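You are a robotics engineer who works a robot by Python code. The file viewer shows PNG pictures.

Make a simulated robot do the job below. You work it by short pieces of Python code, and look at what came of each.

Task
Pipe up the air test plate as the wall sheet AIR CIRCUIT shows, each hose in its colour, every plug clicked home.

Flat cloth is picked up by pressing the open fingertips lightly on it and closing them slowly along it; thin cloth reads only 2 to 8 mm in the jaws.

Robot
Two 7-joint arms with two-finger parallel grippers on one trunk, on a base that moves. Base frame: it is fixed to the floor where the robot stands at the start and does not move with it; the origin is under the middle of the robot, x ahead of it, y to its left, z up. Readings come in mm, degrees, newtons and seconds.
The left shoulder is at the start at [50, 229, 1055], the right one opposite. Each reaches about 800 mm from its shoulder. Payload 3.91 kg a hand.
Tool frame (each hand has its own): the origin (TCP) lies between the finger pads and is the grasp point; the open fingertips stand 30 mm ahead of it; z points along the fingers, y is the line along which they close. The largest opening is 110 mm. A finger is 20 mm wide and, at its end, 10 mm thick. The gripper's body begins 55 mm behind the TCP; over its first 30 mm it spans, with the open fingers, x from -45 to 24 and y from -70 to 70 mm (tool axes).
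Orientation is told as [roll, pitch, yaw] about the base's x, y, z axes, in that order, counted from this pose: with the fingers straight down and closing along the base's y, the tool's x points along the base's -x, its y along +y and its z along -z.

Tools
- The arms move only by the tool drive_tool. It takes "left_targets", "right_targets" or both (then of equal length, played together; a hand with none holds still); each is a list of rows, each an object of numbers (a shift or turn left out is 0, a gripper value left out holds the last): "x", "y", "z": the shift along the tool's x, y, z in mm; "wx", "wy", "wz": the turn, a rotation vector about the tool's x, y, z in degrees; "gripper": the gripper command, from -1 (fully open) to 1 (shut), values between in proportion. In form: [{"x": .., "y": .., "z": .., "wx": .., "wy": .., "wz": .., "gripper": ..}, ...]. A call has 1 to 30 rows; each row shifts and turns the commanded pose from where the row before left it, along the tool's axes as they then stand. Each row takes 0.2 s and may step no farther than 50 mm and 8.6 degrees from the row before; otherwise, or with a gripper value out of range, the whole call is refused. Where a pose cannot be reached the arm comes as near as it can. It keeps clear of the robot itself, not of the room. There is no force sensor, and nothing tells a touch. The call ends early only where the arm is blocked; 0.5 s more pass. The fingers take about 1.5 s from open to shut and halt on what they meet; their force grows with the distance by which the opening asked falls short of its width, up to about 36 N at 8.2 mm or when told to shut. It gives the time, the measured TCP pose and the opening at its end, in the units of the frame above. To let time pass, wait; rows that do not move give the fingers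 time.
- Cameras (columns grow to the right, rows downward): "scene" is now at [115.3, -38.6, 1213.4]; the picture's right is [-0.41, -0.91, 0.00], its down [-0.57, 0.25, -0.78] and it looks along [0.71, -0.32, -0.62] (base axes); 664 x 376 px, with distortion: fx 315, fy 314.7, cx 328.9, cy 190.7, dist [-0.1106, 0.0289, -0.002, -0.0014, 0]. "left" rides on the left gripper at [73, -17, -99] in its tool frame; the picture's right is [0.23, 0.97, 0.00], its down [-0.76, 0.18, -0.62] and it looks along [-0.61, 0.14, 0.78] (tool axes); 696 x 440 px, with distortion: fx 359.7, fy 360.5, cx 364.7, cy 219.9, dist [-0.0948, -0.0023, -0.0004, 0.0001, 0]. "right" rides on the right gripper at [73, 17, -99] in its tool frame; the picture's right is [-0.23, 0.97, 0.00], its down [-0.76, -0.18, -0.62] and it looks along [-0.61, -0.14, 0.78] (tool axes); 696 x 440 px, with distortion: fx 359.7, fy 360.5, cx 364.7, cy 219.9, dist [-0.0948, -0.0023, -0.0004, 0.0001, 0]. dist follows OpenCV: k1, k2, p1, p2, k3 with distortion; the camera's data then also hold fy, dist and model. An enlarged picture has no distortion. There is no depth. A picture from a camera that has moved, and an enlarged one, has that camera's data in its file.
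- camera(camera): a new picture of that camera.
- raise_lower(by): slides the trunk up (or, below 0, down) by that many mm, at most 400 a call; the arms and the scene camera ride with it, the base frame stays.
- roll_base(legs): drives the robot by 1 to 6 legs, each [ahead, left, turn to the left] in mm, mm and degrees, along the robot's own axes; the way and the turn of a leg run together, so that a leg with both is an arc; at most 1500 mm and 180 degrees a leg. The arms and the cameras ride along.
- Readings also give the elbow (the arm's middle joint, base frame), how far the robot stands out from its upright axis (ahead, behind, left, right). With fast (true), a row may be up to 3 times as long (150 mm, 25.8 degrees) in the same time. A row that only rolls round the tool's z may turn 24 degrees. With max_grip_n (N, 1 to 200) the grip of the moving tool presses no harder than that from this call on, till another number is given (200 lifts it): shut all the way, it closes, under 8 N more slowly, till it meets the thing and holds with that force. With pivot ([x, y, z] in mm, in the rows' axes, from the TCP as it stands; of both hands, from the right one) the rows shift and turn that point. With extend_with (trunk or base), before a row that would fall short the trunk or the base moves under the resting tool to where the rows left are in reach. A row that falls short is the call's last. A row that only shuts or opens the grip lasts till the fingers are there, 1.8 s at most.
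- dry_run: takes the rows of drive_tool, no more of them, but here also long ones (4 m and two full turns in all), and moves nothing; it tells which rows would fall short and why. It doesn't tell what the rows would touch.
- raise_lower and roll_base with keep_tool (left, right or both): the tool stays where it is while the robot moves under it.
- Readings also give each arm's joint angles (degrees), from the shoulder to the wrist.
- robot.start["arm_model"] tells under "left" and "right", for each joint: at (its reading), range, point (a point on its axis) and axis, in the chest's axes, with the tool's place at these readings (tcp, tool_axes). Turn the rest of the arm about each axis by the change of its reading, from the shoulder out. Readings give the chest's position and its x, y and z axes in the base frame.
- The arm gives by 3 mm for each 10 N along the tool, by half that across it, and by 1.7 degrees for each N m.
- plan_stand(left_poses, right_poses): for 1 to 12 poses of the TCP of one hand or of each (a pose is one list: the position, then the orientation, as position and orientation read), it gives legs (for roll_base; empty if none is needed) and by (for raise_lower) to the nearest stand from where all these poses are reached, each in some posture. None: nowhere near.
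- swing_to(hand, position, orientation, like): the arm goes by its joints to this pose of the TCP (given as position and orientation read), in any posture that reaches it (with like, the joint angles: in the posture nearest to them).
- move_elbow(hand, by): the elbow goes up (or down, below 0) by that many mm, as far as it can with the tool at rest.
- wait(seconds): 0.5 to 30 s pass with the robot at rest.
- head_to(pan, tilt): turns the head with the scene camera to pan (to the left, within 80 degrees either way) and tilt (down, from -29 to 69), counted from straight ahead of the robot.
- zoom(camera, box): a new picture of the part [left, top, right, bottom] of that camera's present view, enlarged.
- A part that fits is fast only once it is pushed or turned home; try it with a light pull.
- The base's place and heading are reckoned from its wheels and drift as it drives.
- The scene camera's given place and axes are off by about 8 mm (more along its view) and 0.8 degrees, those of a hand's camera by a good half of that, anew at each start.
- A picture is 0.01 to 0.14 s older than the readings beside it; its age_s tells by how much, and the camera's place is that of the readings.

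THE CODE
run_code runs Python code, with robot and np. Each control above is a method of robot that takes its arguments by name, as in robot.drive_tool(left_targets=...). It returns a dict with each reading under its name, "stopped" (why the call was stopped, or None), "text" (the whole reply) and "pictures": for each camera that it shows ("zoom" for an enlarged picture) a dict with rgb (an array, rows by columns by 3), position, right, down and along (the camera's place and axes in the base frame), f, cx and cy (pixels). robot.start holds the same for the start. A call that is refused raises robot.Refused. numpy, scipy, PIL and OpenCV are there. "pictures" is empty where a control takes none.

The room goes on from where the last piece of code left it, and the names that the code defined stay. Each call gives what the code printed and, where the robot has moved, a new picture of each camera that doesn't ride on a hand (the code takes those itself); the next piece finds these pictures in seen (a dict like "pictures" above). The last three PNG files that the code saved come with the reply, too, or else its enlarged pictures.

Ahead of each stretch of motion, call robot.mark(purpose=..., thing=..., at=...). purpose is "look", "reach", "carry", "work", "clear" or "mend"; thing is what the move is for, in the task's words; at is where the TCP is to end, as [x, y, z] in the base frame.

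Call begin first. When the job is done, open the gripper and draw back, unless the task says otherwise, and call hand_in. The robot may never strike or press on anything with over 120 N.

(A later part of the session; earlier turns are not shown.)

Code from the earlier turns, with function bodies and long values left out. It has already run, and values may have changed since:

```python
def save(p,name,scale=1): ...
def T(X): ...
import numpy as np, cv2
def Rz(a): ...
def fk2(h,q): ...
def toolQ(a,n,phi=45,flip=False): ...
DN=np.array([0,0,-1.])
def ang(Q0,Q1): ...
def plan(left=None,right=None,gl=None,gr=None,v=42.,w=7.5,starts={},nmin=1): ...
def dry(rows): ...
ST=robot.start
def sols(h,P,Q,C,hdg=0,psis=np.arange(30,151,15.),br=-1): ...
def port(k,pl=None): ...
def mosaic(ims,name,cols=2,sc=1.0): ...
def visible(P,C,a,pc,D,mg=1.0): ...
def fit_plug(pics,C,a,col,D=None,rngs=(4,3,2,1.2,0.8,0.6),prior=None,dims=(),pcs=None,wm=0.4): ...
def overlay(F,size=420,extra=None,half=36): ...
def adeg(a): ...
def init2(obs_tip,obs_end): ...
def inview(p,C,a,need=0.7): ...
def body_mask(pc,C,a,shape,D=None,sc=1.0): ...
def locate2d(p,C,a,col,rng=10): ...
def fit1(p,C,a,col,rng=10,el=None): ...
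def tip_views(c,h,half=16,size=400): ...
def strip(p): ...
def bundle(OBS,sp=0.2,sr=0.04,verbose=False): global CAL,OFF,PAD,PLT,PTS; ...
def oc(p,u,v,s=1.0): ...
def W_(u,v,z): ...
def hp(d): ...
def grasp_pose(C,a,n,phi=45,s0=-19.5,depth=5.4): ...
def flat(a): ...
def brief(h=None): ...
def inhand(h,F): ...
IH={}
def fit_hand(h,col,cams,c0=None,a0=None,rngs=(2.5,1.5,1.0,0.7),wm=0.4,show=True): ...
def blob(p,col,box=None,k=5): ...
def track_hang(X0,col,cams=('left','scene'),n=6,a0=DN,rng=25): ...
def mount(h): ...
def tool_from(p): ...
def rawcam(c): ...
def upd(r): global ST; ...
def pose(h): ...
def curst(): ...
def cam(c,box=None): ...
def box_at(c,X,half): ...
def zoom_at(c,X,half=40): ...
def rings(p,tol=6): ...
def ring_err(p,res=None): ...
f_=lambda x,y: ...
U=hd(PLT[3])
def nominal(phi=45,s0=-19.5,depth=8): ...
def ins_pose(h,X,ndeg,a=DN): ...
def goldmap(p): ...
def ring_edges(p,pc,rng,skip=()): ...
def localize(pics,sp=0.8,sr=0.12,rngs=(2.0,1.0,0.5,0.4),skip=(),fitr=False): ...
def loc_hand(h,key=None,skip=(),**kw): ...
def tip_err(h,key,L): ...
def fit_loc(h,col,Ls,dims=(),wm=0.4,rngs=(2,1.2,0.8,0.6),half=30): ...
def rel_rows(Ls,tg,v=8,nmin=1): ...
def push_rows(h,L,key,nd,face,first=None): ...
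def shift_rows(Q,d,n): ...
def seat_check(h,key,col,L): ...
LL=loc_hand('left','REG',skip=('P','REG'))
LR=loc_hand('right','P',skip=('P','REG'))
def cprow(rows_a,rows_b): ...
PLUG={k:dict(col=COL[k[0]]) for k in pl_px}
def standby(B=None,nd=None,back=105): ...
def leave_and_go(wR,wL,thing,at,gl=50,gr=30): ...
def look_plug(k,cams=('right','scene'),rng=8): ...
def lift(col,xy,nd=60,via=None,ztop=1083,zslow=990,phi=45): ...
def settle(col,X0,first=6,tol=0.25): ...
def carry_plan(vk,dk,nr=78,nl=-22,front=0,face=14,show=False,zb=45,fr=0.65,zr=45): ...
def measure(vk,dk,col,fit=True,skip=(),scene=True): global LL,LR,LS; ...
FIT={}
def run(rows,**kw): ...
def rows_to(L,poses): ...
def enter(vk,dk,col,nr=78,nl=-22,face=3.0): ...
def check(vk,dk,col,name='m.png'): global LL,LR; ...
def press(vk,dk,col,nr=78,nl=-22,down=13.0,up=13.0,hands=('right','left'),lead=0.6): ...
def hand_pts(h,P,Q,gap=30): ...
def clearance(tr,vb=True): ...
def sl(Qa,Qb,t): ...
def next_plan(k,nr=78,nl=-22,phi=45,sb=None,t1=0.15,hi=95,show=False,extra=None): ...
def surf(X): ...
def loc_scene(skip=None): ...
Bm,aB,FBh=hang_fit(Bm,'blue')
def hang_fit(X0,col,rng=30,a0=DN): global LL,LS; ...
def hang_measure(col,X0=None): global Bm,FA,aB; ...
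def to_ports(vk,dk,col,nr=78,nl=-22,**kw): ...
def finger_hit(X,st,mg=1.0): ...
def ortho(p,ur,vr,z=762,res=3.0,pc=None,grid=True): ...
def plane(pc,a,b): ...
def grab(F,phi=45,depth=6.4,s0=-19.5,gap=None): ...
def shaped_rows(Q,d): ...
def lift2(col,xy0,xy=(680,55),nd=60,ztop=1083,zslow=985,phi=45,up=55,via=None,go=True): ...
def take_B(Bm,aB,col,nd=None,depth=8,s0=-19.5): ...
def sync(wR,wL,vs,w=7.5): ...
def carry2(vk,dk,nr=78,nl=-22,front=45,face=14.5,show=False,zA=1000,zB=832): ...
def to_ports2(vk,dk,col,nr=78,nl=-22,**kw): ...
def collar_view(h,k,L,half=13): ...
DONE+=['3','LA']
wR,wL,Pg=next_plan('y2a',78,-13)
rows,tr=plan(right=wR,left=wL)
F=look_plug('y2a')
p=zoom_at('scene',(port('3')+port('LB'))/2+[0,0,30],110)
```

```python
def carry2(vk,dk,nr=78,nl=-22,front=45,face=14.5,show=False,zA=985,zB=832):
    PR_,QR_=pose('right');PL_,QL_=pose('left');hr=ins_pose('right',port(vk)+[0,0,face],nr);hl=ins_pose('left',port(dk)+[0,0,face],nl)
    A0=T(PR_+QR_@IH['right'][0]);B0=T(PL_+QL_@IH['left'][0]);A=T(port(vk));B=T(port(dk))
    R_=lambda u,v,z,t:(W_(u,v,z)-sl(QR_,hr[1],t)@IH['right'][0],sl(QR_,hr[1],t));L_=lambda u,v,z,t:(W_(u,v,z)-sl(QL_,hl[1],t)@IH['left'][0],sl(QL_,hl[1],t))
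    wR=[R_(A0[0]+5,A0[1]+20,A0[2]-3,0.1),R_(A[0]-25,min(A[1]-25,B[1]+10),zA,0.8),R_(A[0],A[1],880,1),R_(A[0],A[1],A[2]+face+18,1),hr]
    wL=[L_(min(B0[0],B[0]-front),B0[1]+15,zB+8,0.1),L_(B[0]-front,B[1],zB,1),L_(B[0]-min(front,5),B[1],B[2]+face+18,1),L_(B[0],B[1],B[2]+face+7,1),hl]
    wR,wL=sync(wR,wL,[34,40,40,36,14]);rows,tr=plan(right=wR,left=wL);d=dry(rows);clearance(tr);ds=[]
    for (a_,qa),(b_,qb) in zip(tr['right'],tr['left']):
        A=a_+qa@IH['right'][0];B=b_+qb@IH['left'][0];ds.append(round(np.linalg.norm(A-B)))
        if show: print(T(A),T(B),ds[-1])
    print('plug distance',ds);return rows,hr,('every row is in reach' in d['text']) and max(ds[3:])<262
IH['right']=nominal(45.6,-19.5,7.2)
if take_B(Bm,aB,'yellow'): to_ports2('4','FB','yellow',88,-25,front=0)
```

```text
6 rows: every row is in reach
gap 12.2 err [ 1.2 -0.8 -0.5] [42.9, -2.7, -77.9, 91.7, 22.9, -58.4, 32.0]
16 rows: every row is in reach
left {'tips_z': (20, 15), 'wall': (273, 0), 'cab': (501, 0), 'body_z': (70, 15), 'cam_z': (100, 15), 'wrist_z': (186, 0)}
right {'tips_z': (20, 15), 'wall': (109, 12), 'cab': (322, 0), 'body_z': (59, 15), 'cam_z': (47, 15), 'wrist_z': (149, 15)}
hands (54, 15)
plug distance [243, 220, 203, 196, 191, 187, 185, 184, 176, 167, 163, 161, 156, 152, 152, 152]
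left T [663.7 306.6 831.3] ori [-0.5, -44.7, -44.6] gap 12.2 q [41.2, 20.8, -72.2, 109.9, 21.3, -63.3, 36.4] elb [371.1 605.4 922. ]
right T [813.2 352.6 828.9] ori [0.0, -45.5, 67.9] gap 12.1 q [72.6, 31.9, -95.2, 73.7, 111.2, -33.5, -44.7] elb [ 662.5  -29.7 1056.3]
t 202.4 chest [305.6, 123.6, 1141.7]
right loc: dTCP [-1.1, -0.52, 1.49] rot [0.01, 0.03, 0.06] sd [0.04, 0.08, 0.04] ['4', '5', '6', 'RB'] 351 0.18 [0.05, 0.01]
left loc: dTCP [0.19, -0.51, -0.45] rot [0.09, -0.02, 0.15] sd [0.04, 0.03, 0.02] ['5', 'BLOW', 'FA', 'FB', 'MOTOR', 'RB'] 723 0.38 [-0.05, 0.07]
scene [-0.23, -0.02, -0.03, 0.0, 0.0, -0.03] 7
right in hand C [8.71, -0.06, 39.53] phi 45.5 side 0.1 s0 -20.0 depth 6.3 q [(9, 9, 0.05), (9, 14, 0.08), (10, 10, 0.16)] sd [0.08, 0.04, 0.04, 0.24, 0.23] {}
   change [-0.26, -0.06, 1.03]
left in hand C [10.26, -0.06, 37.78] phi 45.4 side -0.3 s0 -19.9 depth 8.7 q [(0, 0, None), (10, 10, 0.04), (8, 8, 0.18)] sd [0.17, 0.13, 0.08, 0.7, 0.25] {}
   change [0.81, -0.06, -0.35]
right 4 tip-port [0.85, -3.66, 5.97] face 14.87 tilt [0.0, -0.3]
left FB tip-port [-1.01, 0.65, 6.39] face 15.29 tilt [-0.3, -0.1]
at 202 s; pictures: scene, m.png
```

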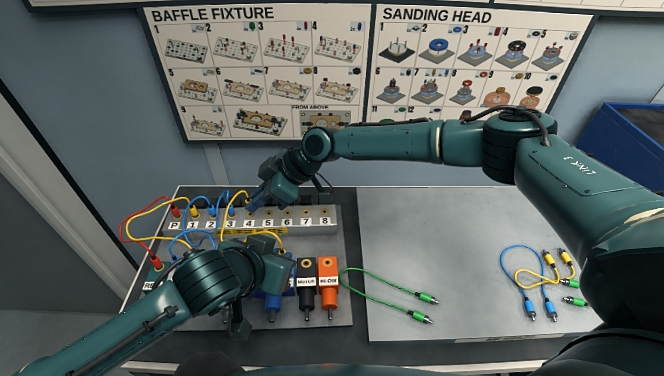

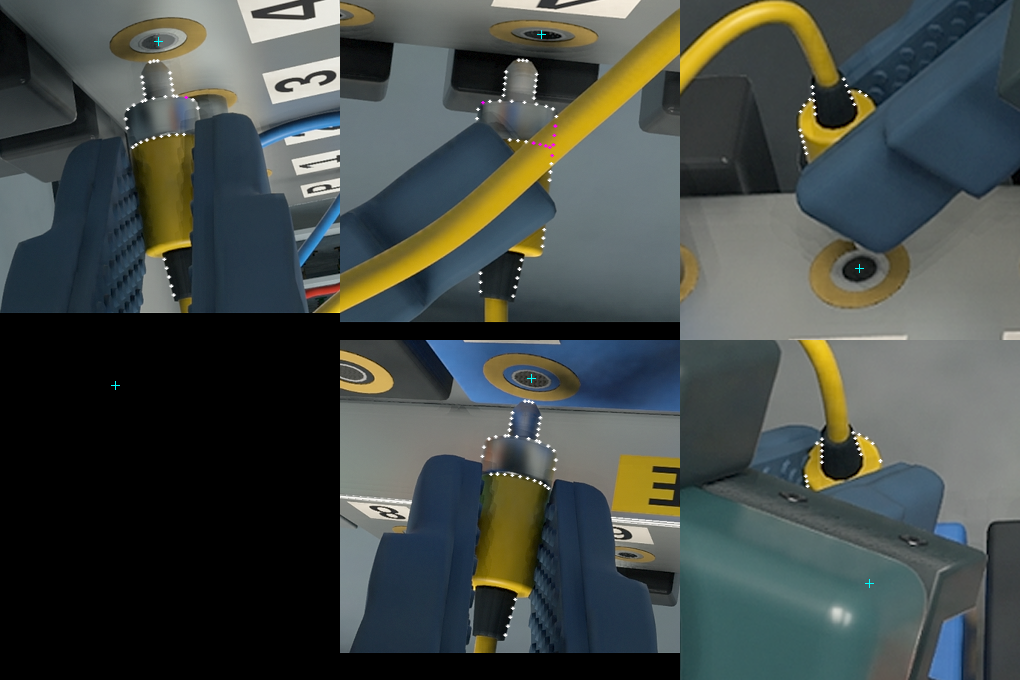

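```python
for h in FIT: IH[h]=FIT[h]['ih']
r=enter('4','FB','yellow',88,-25);er,el=check('4','FB','yellow')
```

```text
right loc: dTCP [-1.61, -1.2, 1.19] rot [-0.09, 0.04, 0.02] sd [0.04, 0.12, 0.05] ['5', '6', 'RB'] 281 0.22 [0.04, -0.0]
right 4 tip-port [-0.03, 0.3, -2.58] face 6.32 tilt [-0.0, 0.1]
right 4 seen face [-0.04, -0.12, 6.69] [0.4 1.6] [(9, 9, 0.03)] slip 0.37
left loc: dTCP [0.22, 1.17, -0.07] rot [0.12, 0.04, 0.01] sd [0.04, 0.03, 0.02] ['5', 'BLOW', 'FA', 'MOTOR', 'RB'] 631 0.4 [-0.02, 0.04]
left FB tip-port [0.12, -0.08, -2.43] face 6.47 tilt [0.4, -0.2]
left FB seen face [-0.3, 0.06, 7.07] [ 3.7 -1. ] [(10, 10, 0.13)] slip 0.59
gaps 12.1 12.2
at 204 s; pictures: scene, m.png
```

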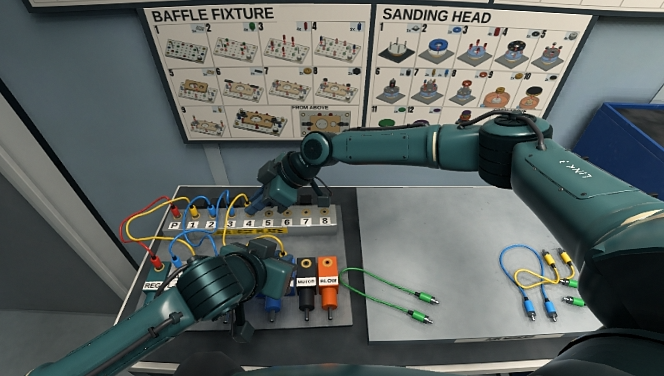

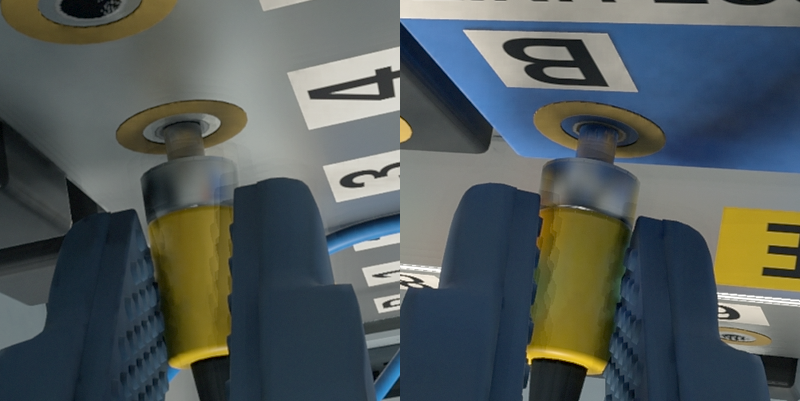

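```python
def collars(vk,dk):
    mosaic([collar_view('right',vk,LR)[1][40:380,100:600],collar_view('left',dk,LL)[1][40:380,100:600]],'m.png')
r=press('4','FB','yellow',88,-25,down=13.8,up=13.3);er,el=check('4','FB','yellow');collars('4','FB')
```

```text
right loc: dTCP [-0.24, -0.66, -0.43] rot [-0.13, 0.08, -0.02] sd [0.05, 0.13, 0.04] ['5', '6', 'RB'] 293 0.26 [0.06, 0.01]
right 4 tip-port [-0.0, 0.26, -9.43] face -0.53 tilt [-0.2, -0.2]
right 4 seen face [0.01, -0.16, 0.04] [0.4 2.5] [(9, 9, 0.03)] slip 0.56
left loc: dTCP [1.05, 0.59, 0.18] rot [-0.19, -0.18, 0.04] sd [0.05, 0.03, 0.02] ['5', 'BLOW', 'FA', 'MOTOR', 'RB'] 625 0.4 [-0.03, 0.03]
left FB tip-port [0.13, -0.07, -9.36] face -0.46 tilt [0.1, -0.2]
left FB seen face [-0.14, -0.04, -0.06] [ 1.9 -1. ] [(10, 10, 0.11)] slip 0.4
gaps 12.1 12.2
at 206 s; pictures: scene, m.png
```

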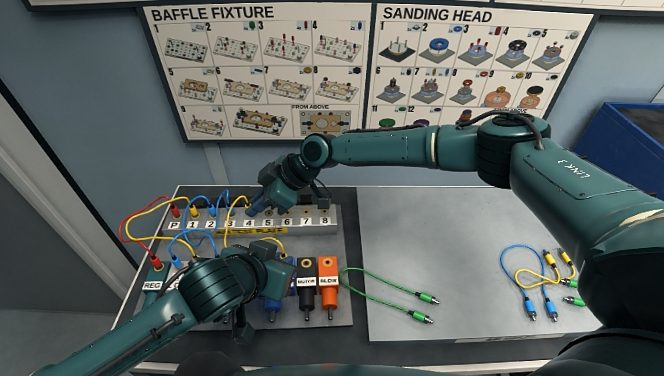

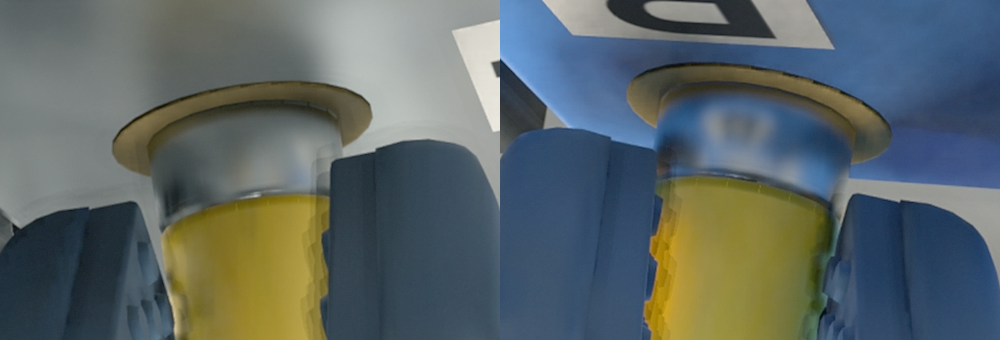

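```python
DONE+=['4','FB']
d=PLUG['y3b'];Xc=d['C']-17*d['a'];Xc[2]=765.3;d['a']=flat(d['a']);d['C']=Xc+17*d['a']
wR,wL,Pg=next_plan('y3b',88,-25,show=True)
print([(round(s[0]),int(s[1]),s[2].round().tolist()) for s in sols('right',Pg,grasp_pose(d['C'],d['a'],DN)[1],ST['chest position'],-0.3,np.arange(60,151,30.))])
```

```text
22 rows: every row is in reach
left {'tips_z': (5, 0), 'wall': (292, 0), 'cab': (537, 21), 'body_z': (55, 0), 'cam_z': (85, 0), 'wrist_z': (186, 0)}
right {'tips_z': (8, 0), 'wall': (105, 3), 'cab': (55, 21), 'body_z': (48, 0), 'cam_z': (36, 0), 'wrist_z': (138, 0)}
hands (61, 0)
[811.1 346.5 818.6] [786.  207.9 836.7] [806.2 211.3 952. ] | [661.8 305.7 815.7]
[810.5 327.2 825.4] [786.1 188.6 844.2] [805.6 192.8 959.6] | [657.2 307.8 817.2]
[809.9 298.6 843. ] [790.4 160.  867. ] [804.9 169.9 982.7] | [651.5 310.5 819. ]
[809.4 266.5 867.5] [797.5 128.8 900.2] [ 803.4  147.6 1015.6] | [645.7 312.8 821. ]
[806.5 233.4 886.2] [801.6  97.8 928.2] [ 798.1  125.  1042. ] | [639.8 313.9 824. ]
[797.4 197.9 890.4] [798.8  65.7 942.3] [ 785.3  100.6 1053.2] | [633.8 313.7 827.9]
[786.3 161.6 889.8] [793.2  33.9 951.8] [ 769.1   75.7 1058.5] | [627.6 312.4 832.6]
[775.1 125.3 889.3] [786.4   3.4 961.3] [ 751.8   50.9 1062.5] | [621.4 309.8 838.3]
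[764.   89.  888.7] [778.5 -26.2 970.5] [ 733.3   25.8 1065.2] | [615.3 305.7 844.4]
[752.9  52.7 888.1] [769.3 -54.9 979.5] [ 713.9    0.3 1066.6] | [610.2 299.4 849.8]
[741.8  16.4 887.6] [759.  -82.7 987.9] [ 693.6  -25.7 1066.5] | [606.1 292.3 853.6]
[730.7 -19.9 887. ] [ 747.4 -109.9  995.6] [ 672.6  -52.4 1065. ] | [603.1 284.2 856. ]
[719.5 -56.2 886.4] [ 734.5 -136.6 1002.6] [ 651.1  -80.  1062.1] | [601.2 275.2 856.7]
[708.4 -92.5 885.9] [ 720.5 -162.9 1008.7] [ 629.1 -108.5 1057.8] | [600.3 265.2 855.9]
[ 697.3 -128.8  885.3] [ 705.2 -189.  1013.7] [ 607.  -138.2 1052.2] | [600.5 254.3 853.7]
[ 686.2 -165.1  884.7] [ 688.9 -215.1 1017.7] [ 584.8 -169.2 1045.4] | [600.6 243.5 851.4]
[ 675.1 -201.4  884.2] [ 671.6 -241.2 1020.5] [ 562.8 -201.4 1037.4] | [600.7 232.7 849.1]
[ 664.  -237.7  883.6] [ 653.3 -267.7 1022. ] [ 541.  -235.  1028.5] | [600.9 221.8 846.9]
[ 654.6 -268.4  878.7] [ 637.2 -290.4 1017.9] [ 523.  -264.6 1015.7] | [601.  211.  844.6]
[ 651.5 -278.6  857.7] [ 631.8 -298.   997. ] [ 517.2 -274.6  992. ] | [601.1 200.1 842.4]
[ 651.5 -278.6  834.5] [ 631.8 -298.   973.8] [ 517.2 -274.6  968.9] | [601.2 191.5 840.5]
[ 651.5 -278.6  823. ] [ 631.8 -298.   962.3] [ 517.2 -274.6  957.3] | [601.3 187.1 839.6]
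[(15, 60, [240.0, -164.0, 931.0]), (13, 120, [297.0, -279.0, 1124.0]), (29, 150, [394.0, -282.0, 1195.0])]
[(15, 60, [-44.0, 22.0, 55.0, 107.0, 62.0, -49.0, 157.0]), (13, 120, [91.0, 126.0, -134.0, 107.0, 20.0, -7.0, -120.0]), (29, 150, [51.0, 112.0, -118.0, 107.0, -65.0, -22.0, -17.0])]
at 206 s; pictures: scene
```

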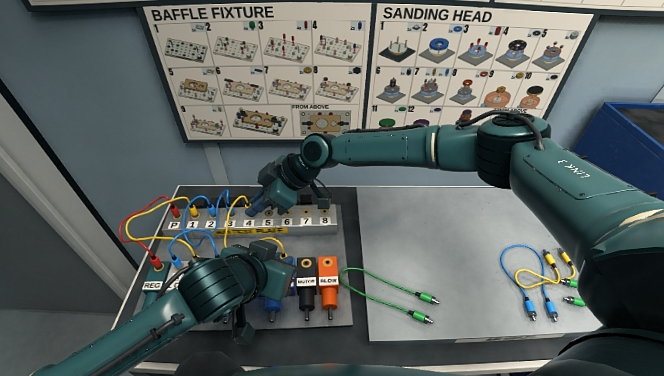

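```python
def dry_poses(h,ps,step=25):
    P0,Q0=pose(h);full=[]
    Pp,Qp=P0,Q0
    for P,Q in ps:
        n=max(1,int(np.ceil(ang(Qp,Q)/step)))
        for i in range(1,n+1): full.append((Pp+(P-Pp)*i/n,sl(Qp,Q,i/n)))
        Pp,Qp=P,Q
    rows=rows_to({'P':P0,'Q':Q0},full);r=robot.dry_run(**{h+'_targets':rows});print(len(rows),r['text']);return r
Qg=grasp_pose(d['C'],d['a'],DN)[1];Qi=toolQ(DN,hp(60),45);Q5=toolQ(DN,hp(78),45)
_=dry_poses('right',[w[:2] for w in wR]+[(Pg,Qg),(Pg+[0,0,55]+U*25,Qg),(W_(670,-220,985),sl(Qg,Qi,.9)),(W_(670,-220,1083),Qi),(W_(678,70,1083),Qi),(W_(790,300,1010),Q5),(port('5')+[0,0,35]-hp(78)*21,Q5)])
```

```text
19 every row is in reach
at 206 s; pictures: scene
```

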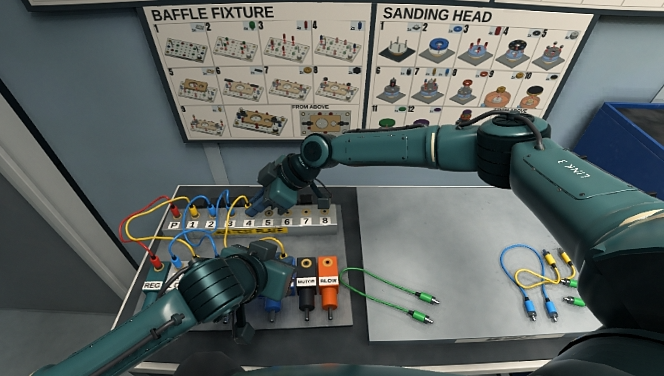

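```python
r=leave_and_go(wR,wL,'yellow hose plug',Pg)
F=look_plug('y3b');p=zoom_at('scene',(port('4')+port('RA'))/2+[0,0,30],110)
mosaic(overlay(F,half=50)+[p['rgb']],'m.png')
```

```text
left T [603.8 186.5 842.5] ori [0.3, -45.4, -58.0] gap 49.8 q [39.5, 8.3, -80.3, 112.3, 16.5, -69.1, 35.6] elb [395.1 544.9 906.5]
right T [ 652.7 -279.   822.7] ori [-0.5, 45.2, 158.0] gap 29.7 q [85.7, 129.2, -125.9, 110.9, 46.6, -8.9, -145.1] elb [ 281.4 -274.9 1141.9]
t 211.6 chest [305.9, 124.5, 1141.3]
[(array([ 1.6, -0.5,  0.1]), 0.91), (array([0.3, 0.4, 0.3]), 0.89)]
y3b hand view [ 686.7 -278.9  765.2] was [ 685.1 -279.6  765.3] [ 1.7 -0.1] [(36, 36, 0.11)]
at 212 s; pictures: scene, m.png
```

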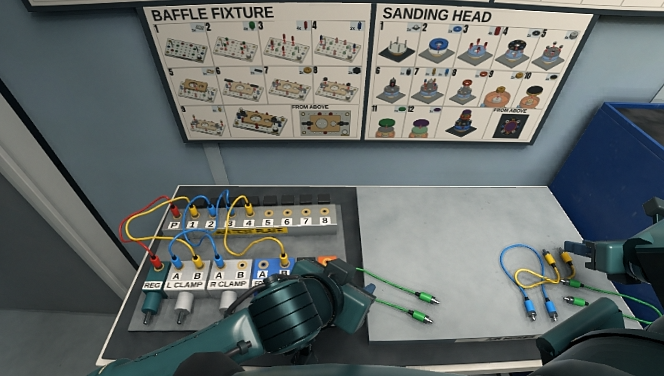

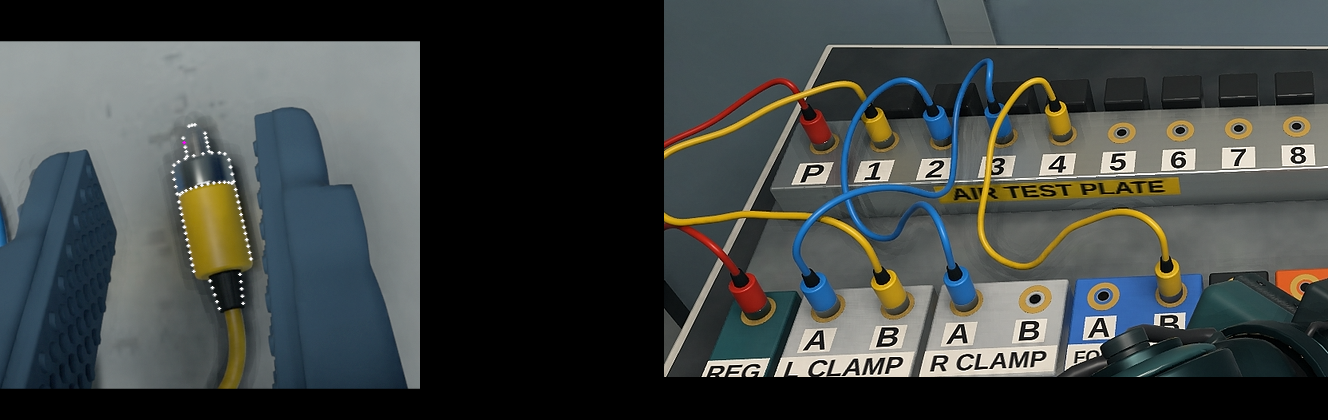

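```python
def lift2(col,xy0,xy=(678,70),nd=60,ztop=1083,zslow=985,phi=45,first=None,via=None,go=True):
    P,Q=pose('right');Qi=toolQ(DN,hp(nd),phi)
    w=(first or [(P+[0,0,55],sl(Q,Qi,0.03),28)])+(via or [])+[(W_(*xy0,zslow),sl(Q,Qi,0.9),36),(W_(*xy0,ztop),Qi,14)]
    rows,tr=plan(right=w,w=8.0);rows['right_targets']+=shaped_rows(Qi,W_(*xy,0)-W_(*xy0,0));d=dry(rows);clearance(tr)
    if 'every row is in reach' not in d['text'] or not go: return None
    robot.mark(purpose='carry',thing=col+' hose',at=W_(*xy,ztop).tolist())
    n=len(tr['right'])
    if len(rows['right_targets'])>30 and n<=30:
        r=run({'right_targets':rows['right_targets'][:n]});r=run({'right_targets':rows['right_targets'][n:]})
    else: r=run(rows)
    brief('right');return r
r=grab(F,depth=6.0)
if 11<ST['right_finger_gap']<14:
    P,Q=pose('right')
    r=lift2('yellow',(665,-235),first=[(P+U*22+[0,0,15],Q,16),(P+U*35+[0,0,60],Q,28)])
    if r: hang_measure('yellow',W_(700,120,815))
```

```text
gap 11.8 err [-0.3 -0.4 -0.1]
39 rows: every row is in reach
right {'tips_z': (5, 0), 'wall': (238, 15), 'cab': (24, 16), 'body_z': (40, 0), 'cam_z': (154, 0), 'wrist_z': (168, 0)}
right T [ 676.8   69.7 1086.2] ori [0.0, -45.3, 40.0] gap 11.9 q [17.9, 139.6, -25.2, 136.8, -6.9, 22.7, 118.7] elb [ 386.5 -193.2 1366.3]
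t 222.3 chest [307.0, 123.8, 1139.5]
t 228.4 moved 24.19 0.08
t 233.0 moved 17.24 0.57
t 237.6 moved 0.0 0.6
scene [-0.29, -0.13, 0.06, -0.0, 0.0, -0.01] ['5', '6', '7', '8', 'FA', 'RB'] 0.17
left loc: dTCP [-1.18, 0.66, 0.11] rot [0.13, -0.06, -0.05] sd [0.28, 0.24, 0.19] ['BLOW', 'MOTOR'] 192 0.3 [0.02, -0.08]
B [719.3  77.4 835.2] tri [720.   75.  833.5] [ 7.7 -2.3] [0.6, 0.65] [1.8, 1.8] [(12, 36, 0.39), (25, 42, 0.33)]
in hand C [8.9, 0.07, 38.96] phi 45.8 side -0.0 s0 -19.8 depth 6.8 q [(9, 9, 0.02), (7, 10, 0.09)] sd [0.08, 0.06, 0.05, 0.25, 0.26]
at 238 s; pictures: scene, m.png
```

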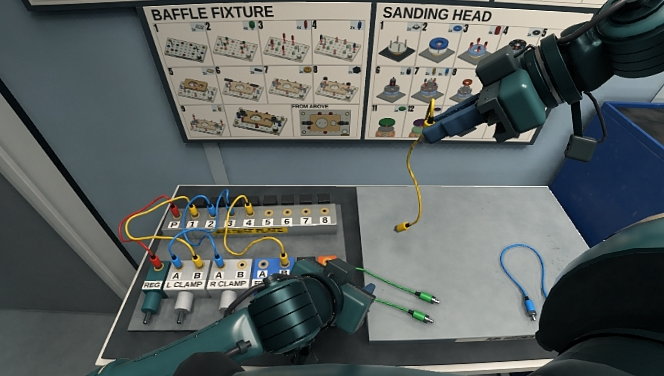

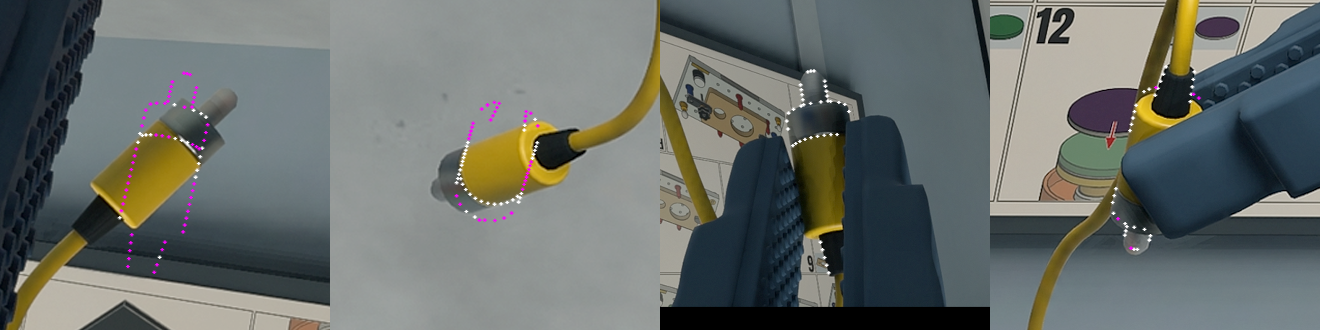

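```python
def search_axis(X0,col,ps,rng=12):
    best=None
    for tl in (0,15,30,45,60):
        for az in ([0] if tl==0 else range(0,360,30 if tl<20 else 20)):
            a=DN*np.cos(np.radians(tl))+hp(az)*np.sin(np.radians(tl));s=sum(locate2d(p,X0+17*a,a,col,rng)[1] for p in ps)
            if best is None or s>best[0]: best=(s,tl,az,a)
    print(best[:3]);return best[3]
ps=[zoom_at(c,Bm,50) for c in('left','scene')]
a0=search_axis(Bm,'yellow',ps)
Bm,aB,Fh=hang_fit(Bm,'yellow',rng=12,a0=a0);print(adeg(aB));mosaic(overlay(Fh,size=400),'m.png')
```

```text
(1.6893739041050326, 45, 60)
scene [-0.29, -0.18, 0.06, 0.0, 0.0, -0.01] ['5', '6', '7', '8', 'FA', 'RB'] 0.16
left loc: dTCP [-1.2, 0.65, 0.11] rot [0.14, -0.06, -0.05] sd [0.28, 0.24, 0.19] ['BLOW', 'MOTOR'] 192 0.31 [0.02, -0.06]
B [718.4  73.9 832.7] tri [719.   74.2 832.1] [22.  25.4] [0.86, 0.82] [0.0, 0.0] [(36, 36, 0.06), (42, 42, 0.1)]
[ 49.2 -54.1]
at 238 s; pictures: m.png
```

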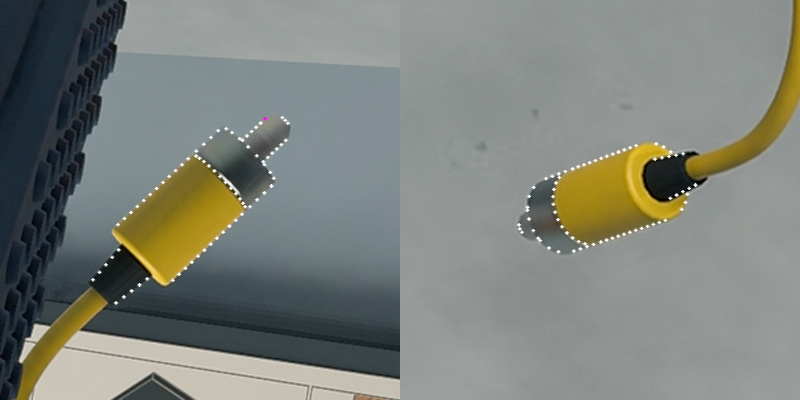

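```python
for nd in (-20,-35,-50,-65,-80):
    Pg,Qg=grasp_pose(Bm+17*aB,aB,hp(nd),45,-19.5,8);ss=sols('left',Pg,Qg,ST['chest position'],-0.3,np.arange(20,161,10.));b=max(ss,key=lambda s:s[0]) if ss else None
    hpts=hand_pts('left',Pg,Qg,50)
    print(nd,T(Pg-190*Qg[:,2]),b and (round(b[0]),b[1],b[2].round().tolist()),{k:round((X[:,2]-surf(X)).min()) for k,X in hpts.items()})
print(T(pose('left')[0]))
```

```text
-20 [524.5  75.6 928.3] None {'tips': 45, 'body': 54, 'cam': 51, 'wrist': 166}
-35 [537.1  99.9 947.6] None {'tips': 45, 'body': 61, 'cam': 70, 'wrist': 162}
-50 [555.1 119.5 966.8] (2, np.float64(50.0), [47.0, -21.0, -87.0, 76.0, 2.0, -70.0, 16.0]) {'tips': 45, 'body': 71, 'cam': 93, 'wrist': 183}
-65 [578.5 134.3 986. ] (4, np.float64(60.0), [56.0, -19.0, -89.0, 76.0, 19.0, -67.0, 6.0]) {'tips': 47, 'body': 83, 'cam': 85, 'wrist': 203}
-80 [ 607.9  143.5 1005. ] (3, np.float64(70.0), [65.0, -20.0, -92.0, 72.0, 39.0, -63.0, -7.0]) {'tips': 50, 'body': 96, 'cam': 106, 'wrist': 207}
[602.6 187.7 842.3]
at 238 s; pictures: none, as the robot has not moved
```

```python
def take_B2(Bm,aB,col,nd,depth=8,s0=-19.5,go=True):
    n=hp(nd);Pg,Qg=grasp_pose(Bm+17*aB,aB,n,45,s0,depth);n=n-aB*(aB@n);n/=np.linalg.norm(n)
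    rows,tr=plan(left=[(Pg-n*60,Qg,30),(Pg-n*30,Qg,25),(Pg,Qg,14)]);d=dry(rows);clearance(tr)
    if 'every row is in reach' not in d['text'] or not go: return False
    rows['left_targets'].append({'gripper':1})
    robot.mark(purpose='reach',thing='free plug of the %s hose'%col,at=Pg.tolist())
    r=run(rows);print('gap',ST['left_finger_gap'],'err',T(pose('left')[0]-Pg),ST['left_joint angles']);IH['left']=nominal(45,s0,depth);return 11<ST['left_finger_gap']<14
ok=take_B2(Bm,aB,'yellow',-60)
if ok:
    FB=fit_hand('left','yellow',['left','scene']);mosaic(overlay(FB),'m.png');IH['left']=nominal()
    IH['right']=nominal(45.6,-19.8,5.8)
    rows,hr,ok=carry2('5','RB',78,-15,front=45,show=True)
```

```text
11 rows: every row is in reach
left {'tips_z': (34, 0), 'wall': (238, 10), 'cab': (433, 10), 'body_z': (79, 10), 'cam_z': (79, 10), 'wrist_z': (196, 10)}
gap 12.7 err [-0.  -0.5 -0.7] [55.8, -19.6, -91.0, 75.7, 15.8, -67.2, 12.2]
in hand C [8.94, -0.21, 37.26] phi 45.5 side -0.4 s0 -18.6 depth 8.1 q [(10, 10, 0.04), (0, 0, None)] sd [0.81, 1.23, 0.58, 1.01, 0.55]
18 rows: right hand would fall short: row 14, 15, 16, 17, 18 (row 14: joint 1, 2 at its end (1 is at the shoulder); short by 19.0 mm and 0.0 degrees; another posture of the arm reaches the last pose; with extend_with the robot looks for a place from which the rows are in reach)
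left {'tips_z': (20, 17), 'wall': (250, 0), 'cab': (433, 0), 'body_z': (70, 17), 'cam_z': (81, 0), 'wrist_z': (200, 0)}
right {'tips_z': (20, 17), 'wall': (114, 14), 'cab': (319, 0), 'body_z': (60, 17), 'cam_z': (48, 17), 'wrist_z': (173, 17)}
hands (71, 1)
[ 688.7   91.9 1051.8] [712.3  83.2 821.4] 232
[ 690.2   97.6 1051. ] [687.3  87.5 827.6] 224
[ 692.2  105.2 1049.7] [656.8  93.6 835.2] 218
[ 698.9  121.5 1045.3] [639.7 113.7 839. ] 215
[ 710.9  147.6 1037.1] [637.8 149.7 838.3] 212
[ 723.5  174.8 1028.4] [637.8 187.5 837.1] 210
[ 736.1  202.  1019.8] [637.7 225.2 836. ] 210
[ 748.7  229.2 1011.2] [637.7 262.8 834.9] 211
[ 761.3  256.4 1002.6] [637.7 300.4 833.9] 214
[773.9 283.5 994. ] [637.8 337.8 832.9] 218
[785.7 307.1 980.1] [640.6 368.1 831. ] 217
[795.3 320.  950.4] [651.2 376.8 826.2] 199
[803.9 328.6 914.3] [664.9 376.8 820.1] 175
[810.4 335.2 878.6] [676.  376.8 814.1] 155
[812.  336.8 843.9] [680.7 376.8 808.3] 142
[812.  336.8 815.7] [682.6 376.8 802.7] 136
[812.  336.8 801.9] [683.  376.8 798.4] 135
[812.  336.8 796.6] [683.  376.8 796.3] 135
plug distance [232, 224, 218, 215, 212, 210, 210, 211, 214, 218, 217, 199, 175, 155, 142, 136, 135, 135]
at 241 s; pictures: scene, m.png
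```

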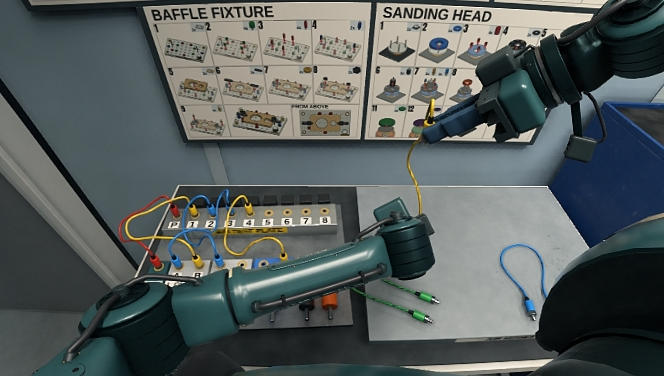

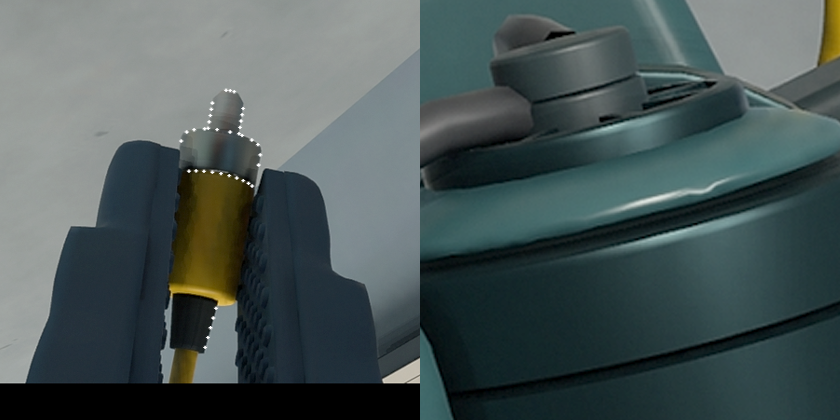

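```python
q0=np.array(ST['right_joint angles']);Cc=np.array(ST['chest position']);Rb=Rz(np.radians(ST['robot x, y, heading'][2]))
PL_,QL_=pose('left');Bc=PL_+QL_@IH['left'][0];bootB=Bc-QL_@IH['left'][1]*36;Lp_=np.concatenate(list(hand_pts('left',PL_,QL_,13).values()))
def swing_eval(h,q0,q1):
    out=[]
    for t in np.linspace(0,1,16):
        P,Q,E,Wr=fk2(h,q0+(q1-q0)*t);out.append((Rb@P+Cc,Rb@Q,Rb@E+Cc))
    return out
for tgt,nd in(((700,100,1030),62),((730,130,1010),70),((760,170,1000),78)):
    Q=toolQ(DN,hp(nd),45.6);P=W_(*tgt)-Q@IH['right'][0]
    for s in sols('right',P,Q,Cc,-0.3,np.array([110.,125,140])):
        ev=swing_eval('right',q0,s[2]);A=np.array([p+q@IH['right'][0] for p,q,e in ev]);bo=np.array([p+q@(IH['right'][0]-36*IH['right'][1]) for p,q,e in ev])
        dm=min(np.linalg.norm(np.concatenate(list(hand_pts('right',p,q,13).values()))[:,None]-Lp_[None],axis=2).min() for p,q,e in ev)
        print(tgt,s[1],round(s[0]),s[2].round().tolist(),'boot dist',np.linalg.norm(bo-bootB,axis=1).round()[::3].tolist(),'A range',np.array([T(x) for x in A]).min(0).round(),np.array([T(x) for x in A]).max(0).round(),'hands',round(dm))
```

```text
(700, 100, 1030) 110.0 9 [25.0, 116.0, -24.0, 135.0, 123.0, -32.0, -19.0] boot dist [242.0, 282.0, 297.0, 281.0, 245.0, 222.0] A range [ 688.   73. 1030.] [ 775.  107. 1107.] hands 58
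(700, 100, 1030) 125.0 9 [15.0, 128.0, -22.0, 135.0, 148.0, -22.0, -42.0] boot dist [242.0, 277.0, 286.0, 268.0, 235.0, 222.0] A range [ 688.   73. 1030.] [ 767.  109. 1096.] hands 58
(730, 130, 1010) 110.0 18 [-2.0, 111.0, -1.0, 126.0, 126.0, -32.0, -29.0] boot dist [242.0, 278.0, 290.0, 270.0, 232.0, 210.0] A range [ 688.   88. 1010.] [ 796.  130. 1095.] hands 55
(730, 130, 1010) 125.0 12 [-4.0, 124.0, -7.0, 126.0, 152.0, -23.0, -52.0] boot dist [242.0, 274.0, 281.0, 259.0, 222.0, 210.0] A range [ 688.   88. 1010.] [ 790.  130. 1089.] hands 55
(760, 170, 1000) 110.0 28 [-34.0, 113.0, 29.0, 116.0, 133.0, -35.0, -40.0] boot dist [242.0, 279.0, 292.0, 275.0, 239.0, 221.0] A range [ 688.   88. 1000.] [ 819.  170. 1088.] hands 77
(760, 170, 1000) 125.0 6 [-25.0, 125.0, 12.0, 116.0, 158.0, -28.0, -60.0] boot dist [242.0, 276.0, 285.0, 262.0, 226.0, 221.0] A range [688.  88. 998.] [ 819.  170. 1087.] hands 75
at 241 s; pictures: none, as the robot has not moved
```

```python
PR_,QR_=pose('right')
print('elbow circle now, branch +')
for s in sols('right',PR_,QR_,Cc,-0.3,np.arange(80,161,10.),br=1): print(s[1],round(s[0]),s[2].round().tolist(),round(s[3][2]+Cc[2]))
for nd in(78,88):
    P,Q=ins_pose('right',port('5'),nd);print('port 5',nd)
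    for s in sols('right',P,Q,Cc,-0.3,np.arange(70,141,15.),br=1): print(s[1],round(s[0]),s[2].round().tolist())
for tgt,nd in(((690,100,980),60),((720,130,970),65),((750,170,960),70),((700,130,940),65)):
    Q=toolQ(DN,hp(nd),45.6);P=W_(*tgt)-Q@IH['right'][0]
    for s in sols('right',P,Q,Cc,-0.3,np.array([85.,100.])):
        ev=swing_eval('right',q0,s[2]);A=np.array([p+q@IH['right'][0] for p,q,e in ev]);bo=np.array([p+q@(IH['right'][0]-36*IH['right'][1]) for p,q,e in ev])
        dm=min(np.linalg.norm(np.concatenate(list(hand_pts('right',p,q,13).values()))[:,None]-Lp_[None],axis=2).min() for p,q,e in ev)
        print(tgt,s[1],round(s[0]),s[2].round().tolist(),'boot max',np.linalg.norm(bo-bootB,axis=1).max().round(),np.array([T(x) for x in A]).min(0).round(),np.array([T(x) for x in A]).max(0).round(),'hands',round(dm))
```

```text
elbow circle now, branch +
100.0 3 [43.0, 112.0, -32.0, 137.0, -62.0, 42.0, 169.0] 1229
110.0 7 [33.0, 120.0, -27.0, 137.0, -52.0, 34.0, 160.0] 1273
120.0 7 [25.0, 128.0, -25.0, 137.0, -37.0, 28.0, 147.0] 1315
130.0 7 [20.0, 137.0, -25.0, 137.0, -16.0, 23.0, 128.0] 1352
140.0 2 [15.0, 145.0, -26.0, 137.0, 9.0, 23.0, 103.0] 1384
port 5 78
70.0 17 [51.0, 37.0, -66.0, 84.0, -102.0, 43.0, 155.0]
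85.0 15 [63.0, 40.0, -84.0, 84.0, -93.0, 32.0, 157.0]
100.0 16 [76.0, 39.0, -104.0, 84.0, -81.0, 22.0, 156.0]
115.0 25 [87.0, 35.0, -122.0, 84.0, -59.0, 13.0, 145.0]
130.0 9 [96.0, 29.0, -138.0, 84.0, 5.0, 7.0, 91.0]
port 5 88
70.0 37 [53.0, 35.0, -65.0, 77.0, -89.0, 48.0, 135.0]
85.0 39 [64.0, 38.0, -84.0, 77.0, -76.0, 38.0, 133.0]
100.0 44 [75.0, 37.0, -103.0, 77.0, -59.0, 30.0, 127.0]
115.0 26 [86.0, 34.0, -121.0, 77.0, -34.0, 23.0, 112.0]
130.0 10 [94.0, 28.0, -137.0, 77.0, 1.0, 20.0, 87.0]
(690, 100, 980) 85.0 4 [111.0, 101.0, -107.0, 140.0, 91.0, -50.0, -2.0] boot max 312.0 [688.  -7. 980.] [ 783.  100. 1120.] hands 18
(690, 100, 980) 100.0 4 [47.0, 105.0, -50.0, 140.0, 97.0, -35.0, -4.0] boot max 283.0 [688.  60. 980.] [ 768.  100. 1095.] hands 18
(720, 130, 970) 85.0 12 [-8.0, 85.0, 9.0, 132.0, 92.0, -49.0, -6.0] boot max 286.0 [688.  88. 970.] [ 790.  146. 1088.] hands 36
(720, 130, 970) 100.0 12 [2.0, 99.0, -7.0, 132.0, 99.0, -35.0, -8.0] boot max 276.0 [688.  88. 970.] [ 781.  130. 1082.] hands 36
(750, 170, 960) 85.0 21 [62.0, 78.0, -62.0, 123.0, 93.0, -48.0, -10.0] boot max 303.0 [688.  47. 960.] [ 832.  170. 1110.] hands 45
(750, 170, 960) 100.0 16 [124.0, 77.0, -131.0, 123.0, 101.0, -35.0, -12.0] boot max 298.0 [688.  22. 960.] [ 817.  170. 1107.] hands 51
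(750, 170, 960) 100.0 10 [-56.0, 103.0, 49.0, 123.0, 101.0, -35.0, -12.0] boot max 279.0 [688.  88. 960.] [ 782.  204. 1064.] hands 46
(700, 130, 940) 85.0 9 [-25.0, 82.0, 21.0, 135.0, 85.0, -47.0, -4.0] boot max 271.0 [688.  88. 940.] [ 764.  170. 1068.] hands 22
(700, 130, 940) 100.0 9 [16.0, 96.0, -27.0, 135.0, 89.0, -33.0, -3.0] boot max 264.0 [688.  88. 940.] [ 768.  130. 1073.] hands 22
at 241 s; pictures: none, as the robot has not moved
```

```python
for nr,zA in((88,985),(92,940)):
    rows,hr,ok=carry2('5','RB',nr,-15,front=45,zA=zA)
for tgt in((695,110,1040),(700,130,1020)):
  Q=toolQ(DN,hp(88),45.6);P=W_(*tgt)-Q@IH['right'][0];print(tgt)
  for s in sols('right',P,Q,Cc,-0.3,np.arange(70,141,10.),br=1): print(s[1],round(s[0]),s[2].round().tolist(),T(s[3]+Cc).round())
```

```text
18 rows: right hand would fall short: row 14, 15, 16, 17, 18 (row 14: joint 1, 2 at its end (1 is at the shoulder); short by 29.0 mm and 1.0 degrees; another posture of the arm reaches the last pose; with extend_with the robot looks for a place from which the rows are in reach)
left {'tips_z': (20, 17), 'wall': (250, 0), 'cab': (433, 0), 'body_z': (70, 17), 'cam_z': (81, 0), 'wrist_z': (200, 0)}
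right {'tips_z': (20, 17), 'wall': (107, 14), 'cab': (319, 0), 'body_z': (60, 17), 'cam_z': (48, 17), 'wrist_z': (173, 17)}
hands (71, 1)
plug distance [232, 224, 218, 215, 212, 210, 210, 211, 214, 218, 217, 198, 175, 155, 142, 136, 135, 135]
17 rows: right hand would fall short: row 13, 14, 15, 16, 17 (row 13: joint 1, 2 at its end (1 is at the shoulder); short by 30.0 mm and 2.0 degrees; another posture of the arm reaches the last pose; with extend_with the robot looks for a place from which the rows are in reach)
left {'tips_z': (20, 16), 'wall': (250, 0), 'cab': (433, 0), 'body_z': (70, 16), 'cam_z': (81, 0), 'wrist_z': (200, 0)}
right {'tips_z': (20, 16), 'wall': (100, 16), 'cab': (319, 0), 'body_z': (60, 16), 'cam_z': (48, 16), 'wrist_z': (171, 16)}
hands (71, 1)
plug distance [232, 224, 218, 212, 204, 197, 192, 189, 189, 191, 190, 174, 155, 142, 136, 135, 135]
(695, 110, 1040)
70.0 23 [15.0, 79.0, 5.0, 121.0, -63.0, 75.0, 146.0] [ 507. -253. 1089.]
80.0 23 [8.0, 88.0, 7.0, 121.0, -57.0, 67.0, 141.0] [ 496. -262. 1131.]
90.0 23 [14.0, 96.0, -5.0, 121.0, -50.0, 60.0, 135.0] [ 486. -264. 1175.]
100.0 23 [10.0, 105.0, -6.0, 121.0, -41.0, 54.0, 128.0] [ 478. -258. 1218.]
110.0 23 [7.0, 113.0, -8.0, 121.0, -30.0, 49.0, 119.0] [ 472. -245. 1261.]
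120.0 23 [4.0, 122.0, -10.0, 121.0, -18.0, 45.0, 108.0] [ 468. -225. 1300.]
130.0 17 [1.0, 130.0, -13.0, 121.0, -4.0, 43.0, 95.0] [ 467. -199. 1336.]
140.0 9 [-2.0, 138.0, -16.0, 121.0, 10.0, 44.0, 83.0] [ 467. -167. 1367.]
(700, 130, 1020)
70.0 22 [24.0, 76.0, -7.0, 122.0, -68.0, 73.0, 148.0] [ 519. -244. 1078.]
80.0 22 [39.0, 84.0, -27.0, 122.0, -62.0, 65.0, 144.0] [ 512. -254. 1120.]
90.0 1 [153.0, 85.0, -146.0, 122.0, -54.0, 57.0, 138.0] [ 505. -257. 1164.]
90.0 22 [-27.0, 95.0, 34.0, 122.0, -54.0, 57.0, 138.0] [ 505. -257. 1164.]
100.0 22 [-6.0, 103.0, 8.0, 122.0, -45.0, 50.0, 131.0] [ 499. -252. 1208.]
110.0 22 [-4.0, 111.0, 1.0, 122.0, -34.0, 45.0, 122.0] [ 495. -240. 1251.]
120.0 22 [-4.0, 120.0, -4.0, 122.0, -21.0, 40.0, 110.0] [ 492. -220. 1291.]
130.0 18 [-6.0, 129.0, -8.0, 122.0, -6.0, 38.0, 97.0] [ 490. -194. 1328.]
140.0 10 [-8.0, 137.0, -11.0, 122.0, 10.0, 39.0, 82.0] [ 491. -162. 1359.]
at 241 s; pictures: scene
```

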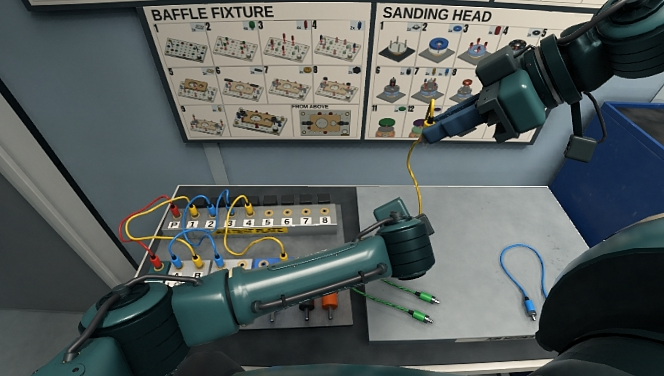

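```python
Q=toolQ(DN,hp(88),45.6);P=W_(697,115,1038)-Q@IH['right'][0]
Pl,Ql=ins_pose('left',W_(640,125,838),-40)
rows,tr=plan(right=[(P,Q)],left=[(Pl,Ql)],v=30);d=dry(rows);clearance(tr)
if 'every row is in reach' in d['text']:
    robot.mark(purpose='carry',thing='yellow hose to ports 5 and R CLAMP B',at=ins_pose('right',port('5')+[0,0,14.5],88)[0].tolist())
    r=run(rows);brief()
    r=upd(robot.move_elbow(hand='right',by=float(1075-ST['right_elbow'][2])));print(r['stopped']);brief('right')
    rows,hr,ok=carry2('5','RB',86,-15,front=45,show=False)
    p=cam('left',[0,0,696,300]);save(p,'m.png')
```

```text
7 rows: every row is in reach
left {'tips_z': (54, 0), 'wall': (244, 0), 'cab': (435, 0), 'body_z': (82, 0), 'cam_z': (79, 0), 'wrist_z': (201, 0)}
right {'tips_z': (286, 6), 'wall': (211, 6), 'cab': (314, 2), 'body_z': (335, 6), 'cam_z': (313, 6), 'wrist_z': (414, 6)}
hands (80, 1)
left T [624.6 137.2 871.2] ori [-0.3, -44.8, -59.8] gap 12.7 q [42.7, -2.2, -78.0, 104.6, 20.6, -72.1, 32.8] elb [425.3 493.9 914.2]
right T [ 697.    92.4 1071.2] ori [0.3, -45.5, 67.7] gap 11.9 q [1.6, 124.7, -10.0, 121.2, -13.4, 43.5, 103.8] elb [ 468.1 -217.9 1314.2]
t 242.8 chest [305.5, 123.2, 1139.6]
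None
right T [ 695.5   92.5 1071. ] ori [0.2, -45.5, 67.7] gap 11.9 q [-26.1, 90.8, 38.6, 121.2, -54.9, 63.7, 139.9] elb [ 496.6 -263.3 1148.9]
t 245.3 chest [305.5, 123.3, 1139.6]
14 rows: right hand would fall short: row 10, 11, 12, 13, 14 (row 10: joint 1, 2 at its end (1 is at the shoulder); short by 25.0 mm and 0.0 degrees; another posture of the arm reaches the last pose; with extend_with the robot looks for a place from which the rows are in reach)
left {'tips_z': (20, 13), 'wall': (297, 13), 'cab': (498, 0), 'body_z': (70, 13), 'cam_z': (100, 13), 'wrist_z': (202, 13)}
right {'tips_z': (20, 13), 'wall': (109, 10), 'cab': (335, 0), 'body_z': (60, 13), 'cam_z': (48, 13), 'wrist_z': (173, 13)}
hands (102, 12)
plug distance [206, 204, 203, 205, 209, 214, 218, 203, 178, 157, 143, 136, 135, 135]
at 245 s; pictures: scene, m.png
```

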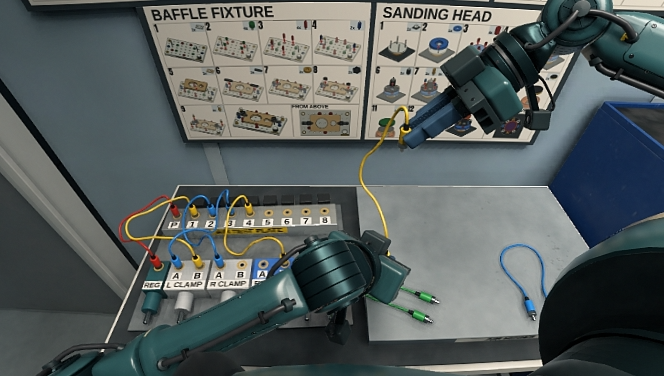

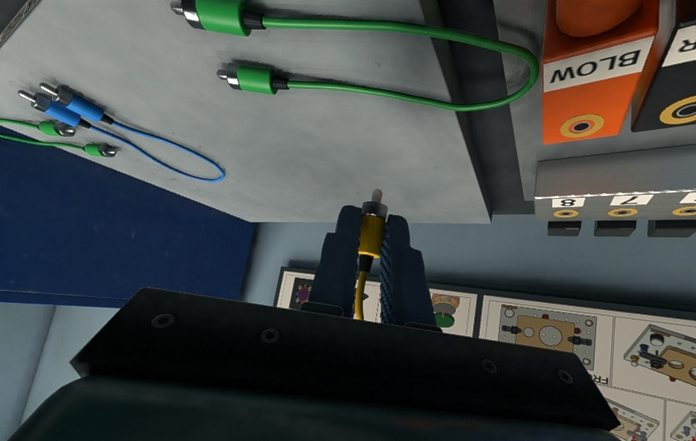

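```python
r=upd(robot.move_elbow(hand='right',by=-90.));print(r['stopped'],[k for k in r if k not in robot.start]);brief('right')
rows,hr,ok=carry2('5','RB',86,-15,front=45,show=False)
```

```text
None ['right hand out of reach, approached as far as the arm can']
right T [ 695.5   92.6 1071. ] ori [0.1, -45.5, 67.9] gap 11.9 q [-26.0, 90.8, 38.4, 121.2, -54.9, 63.7, 139.9] elb [ 496.6 -263.3 1148.9]
t 245.7 chest [305.5, 123.2, 1139.6]
14 rows: right hand would fall short: row 10, 11, 12, 13, 14 (row 10: joint 1, 2 at its end (1 is at the shoulder); short by 25.0 mm and 0.0 degrees; another posture of the arm reaches the last pose; with extend_with the robot looks for a place from which the rows are in reach)
left {'tips_z': (20, 13), 'wall': (297, 13), 'cab': (498, 0), 'body_z': (70, 13), 'cam_z': (100, 13), 'wrist_z': (202, 13)}
right {'tips_z': (20, 13), 'wall': (109, 10), 'cab': (335, 0), 'body_z': (60, 13), 'cam_z': (48, 13), 'wrist_z': (173, 13)}
hands (102, 12)
plug distance [206, 204, 203, 205, 209, 214, 218, 203, 178, 157, 143, 136, 135, 135]
at 246 s; pictures: scene
```

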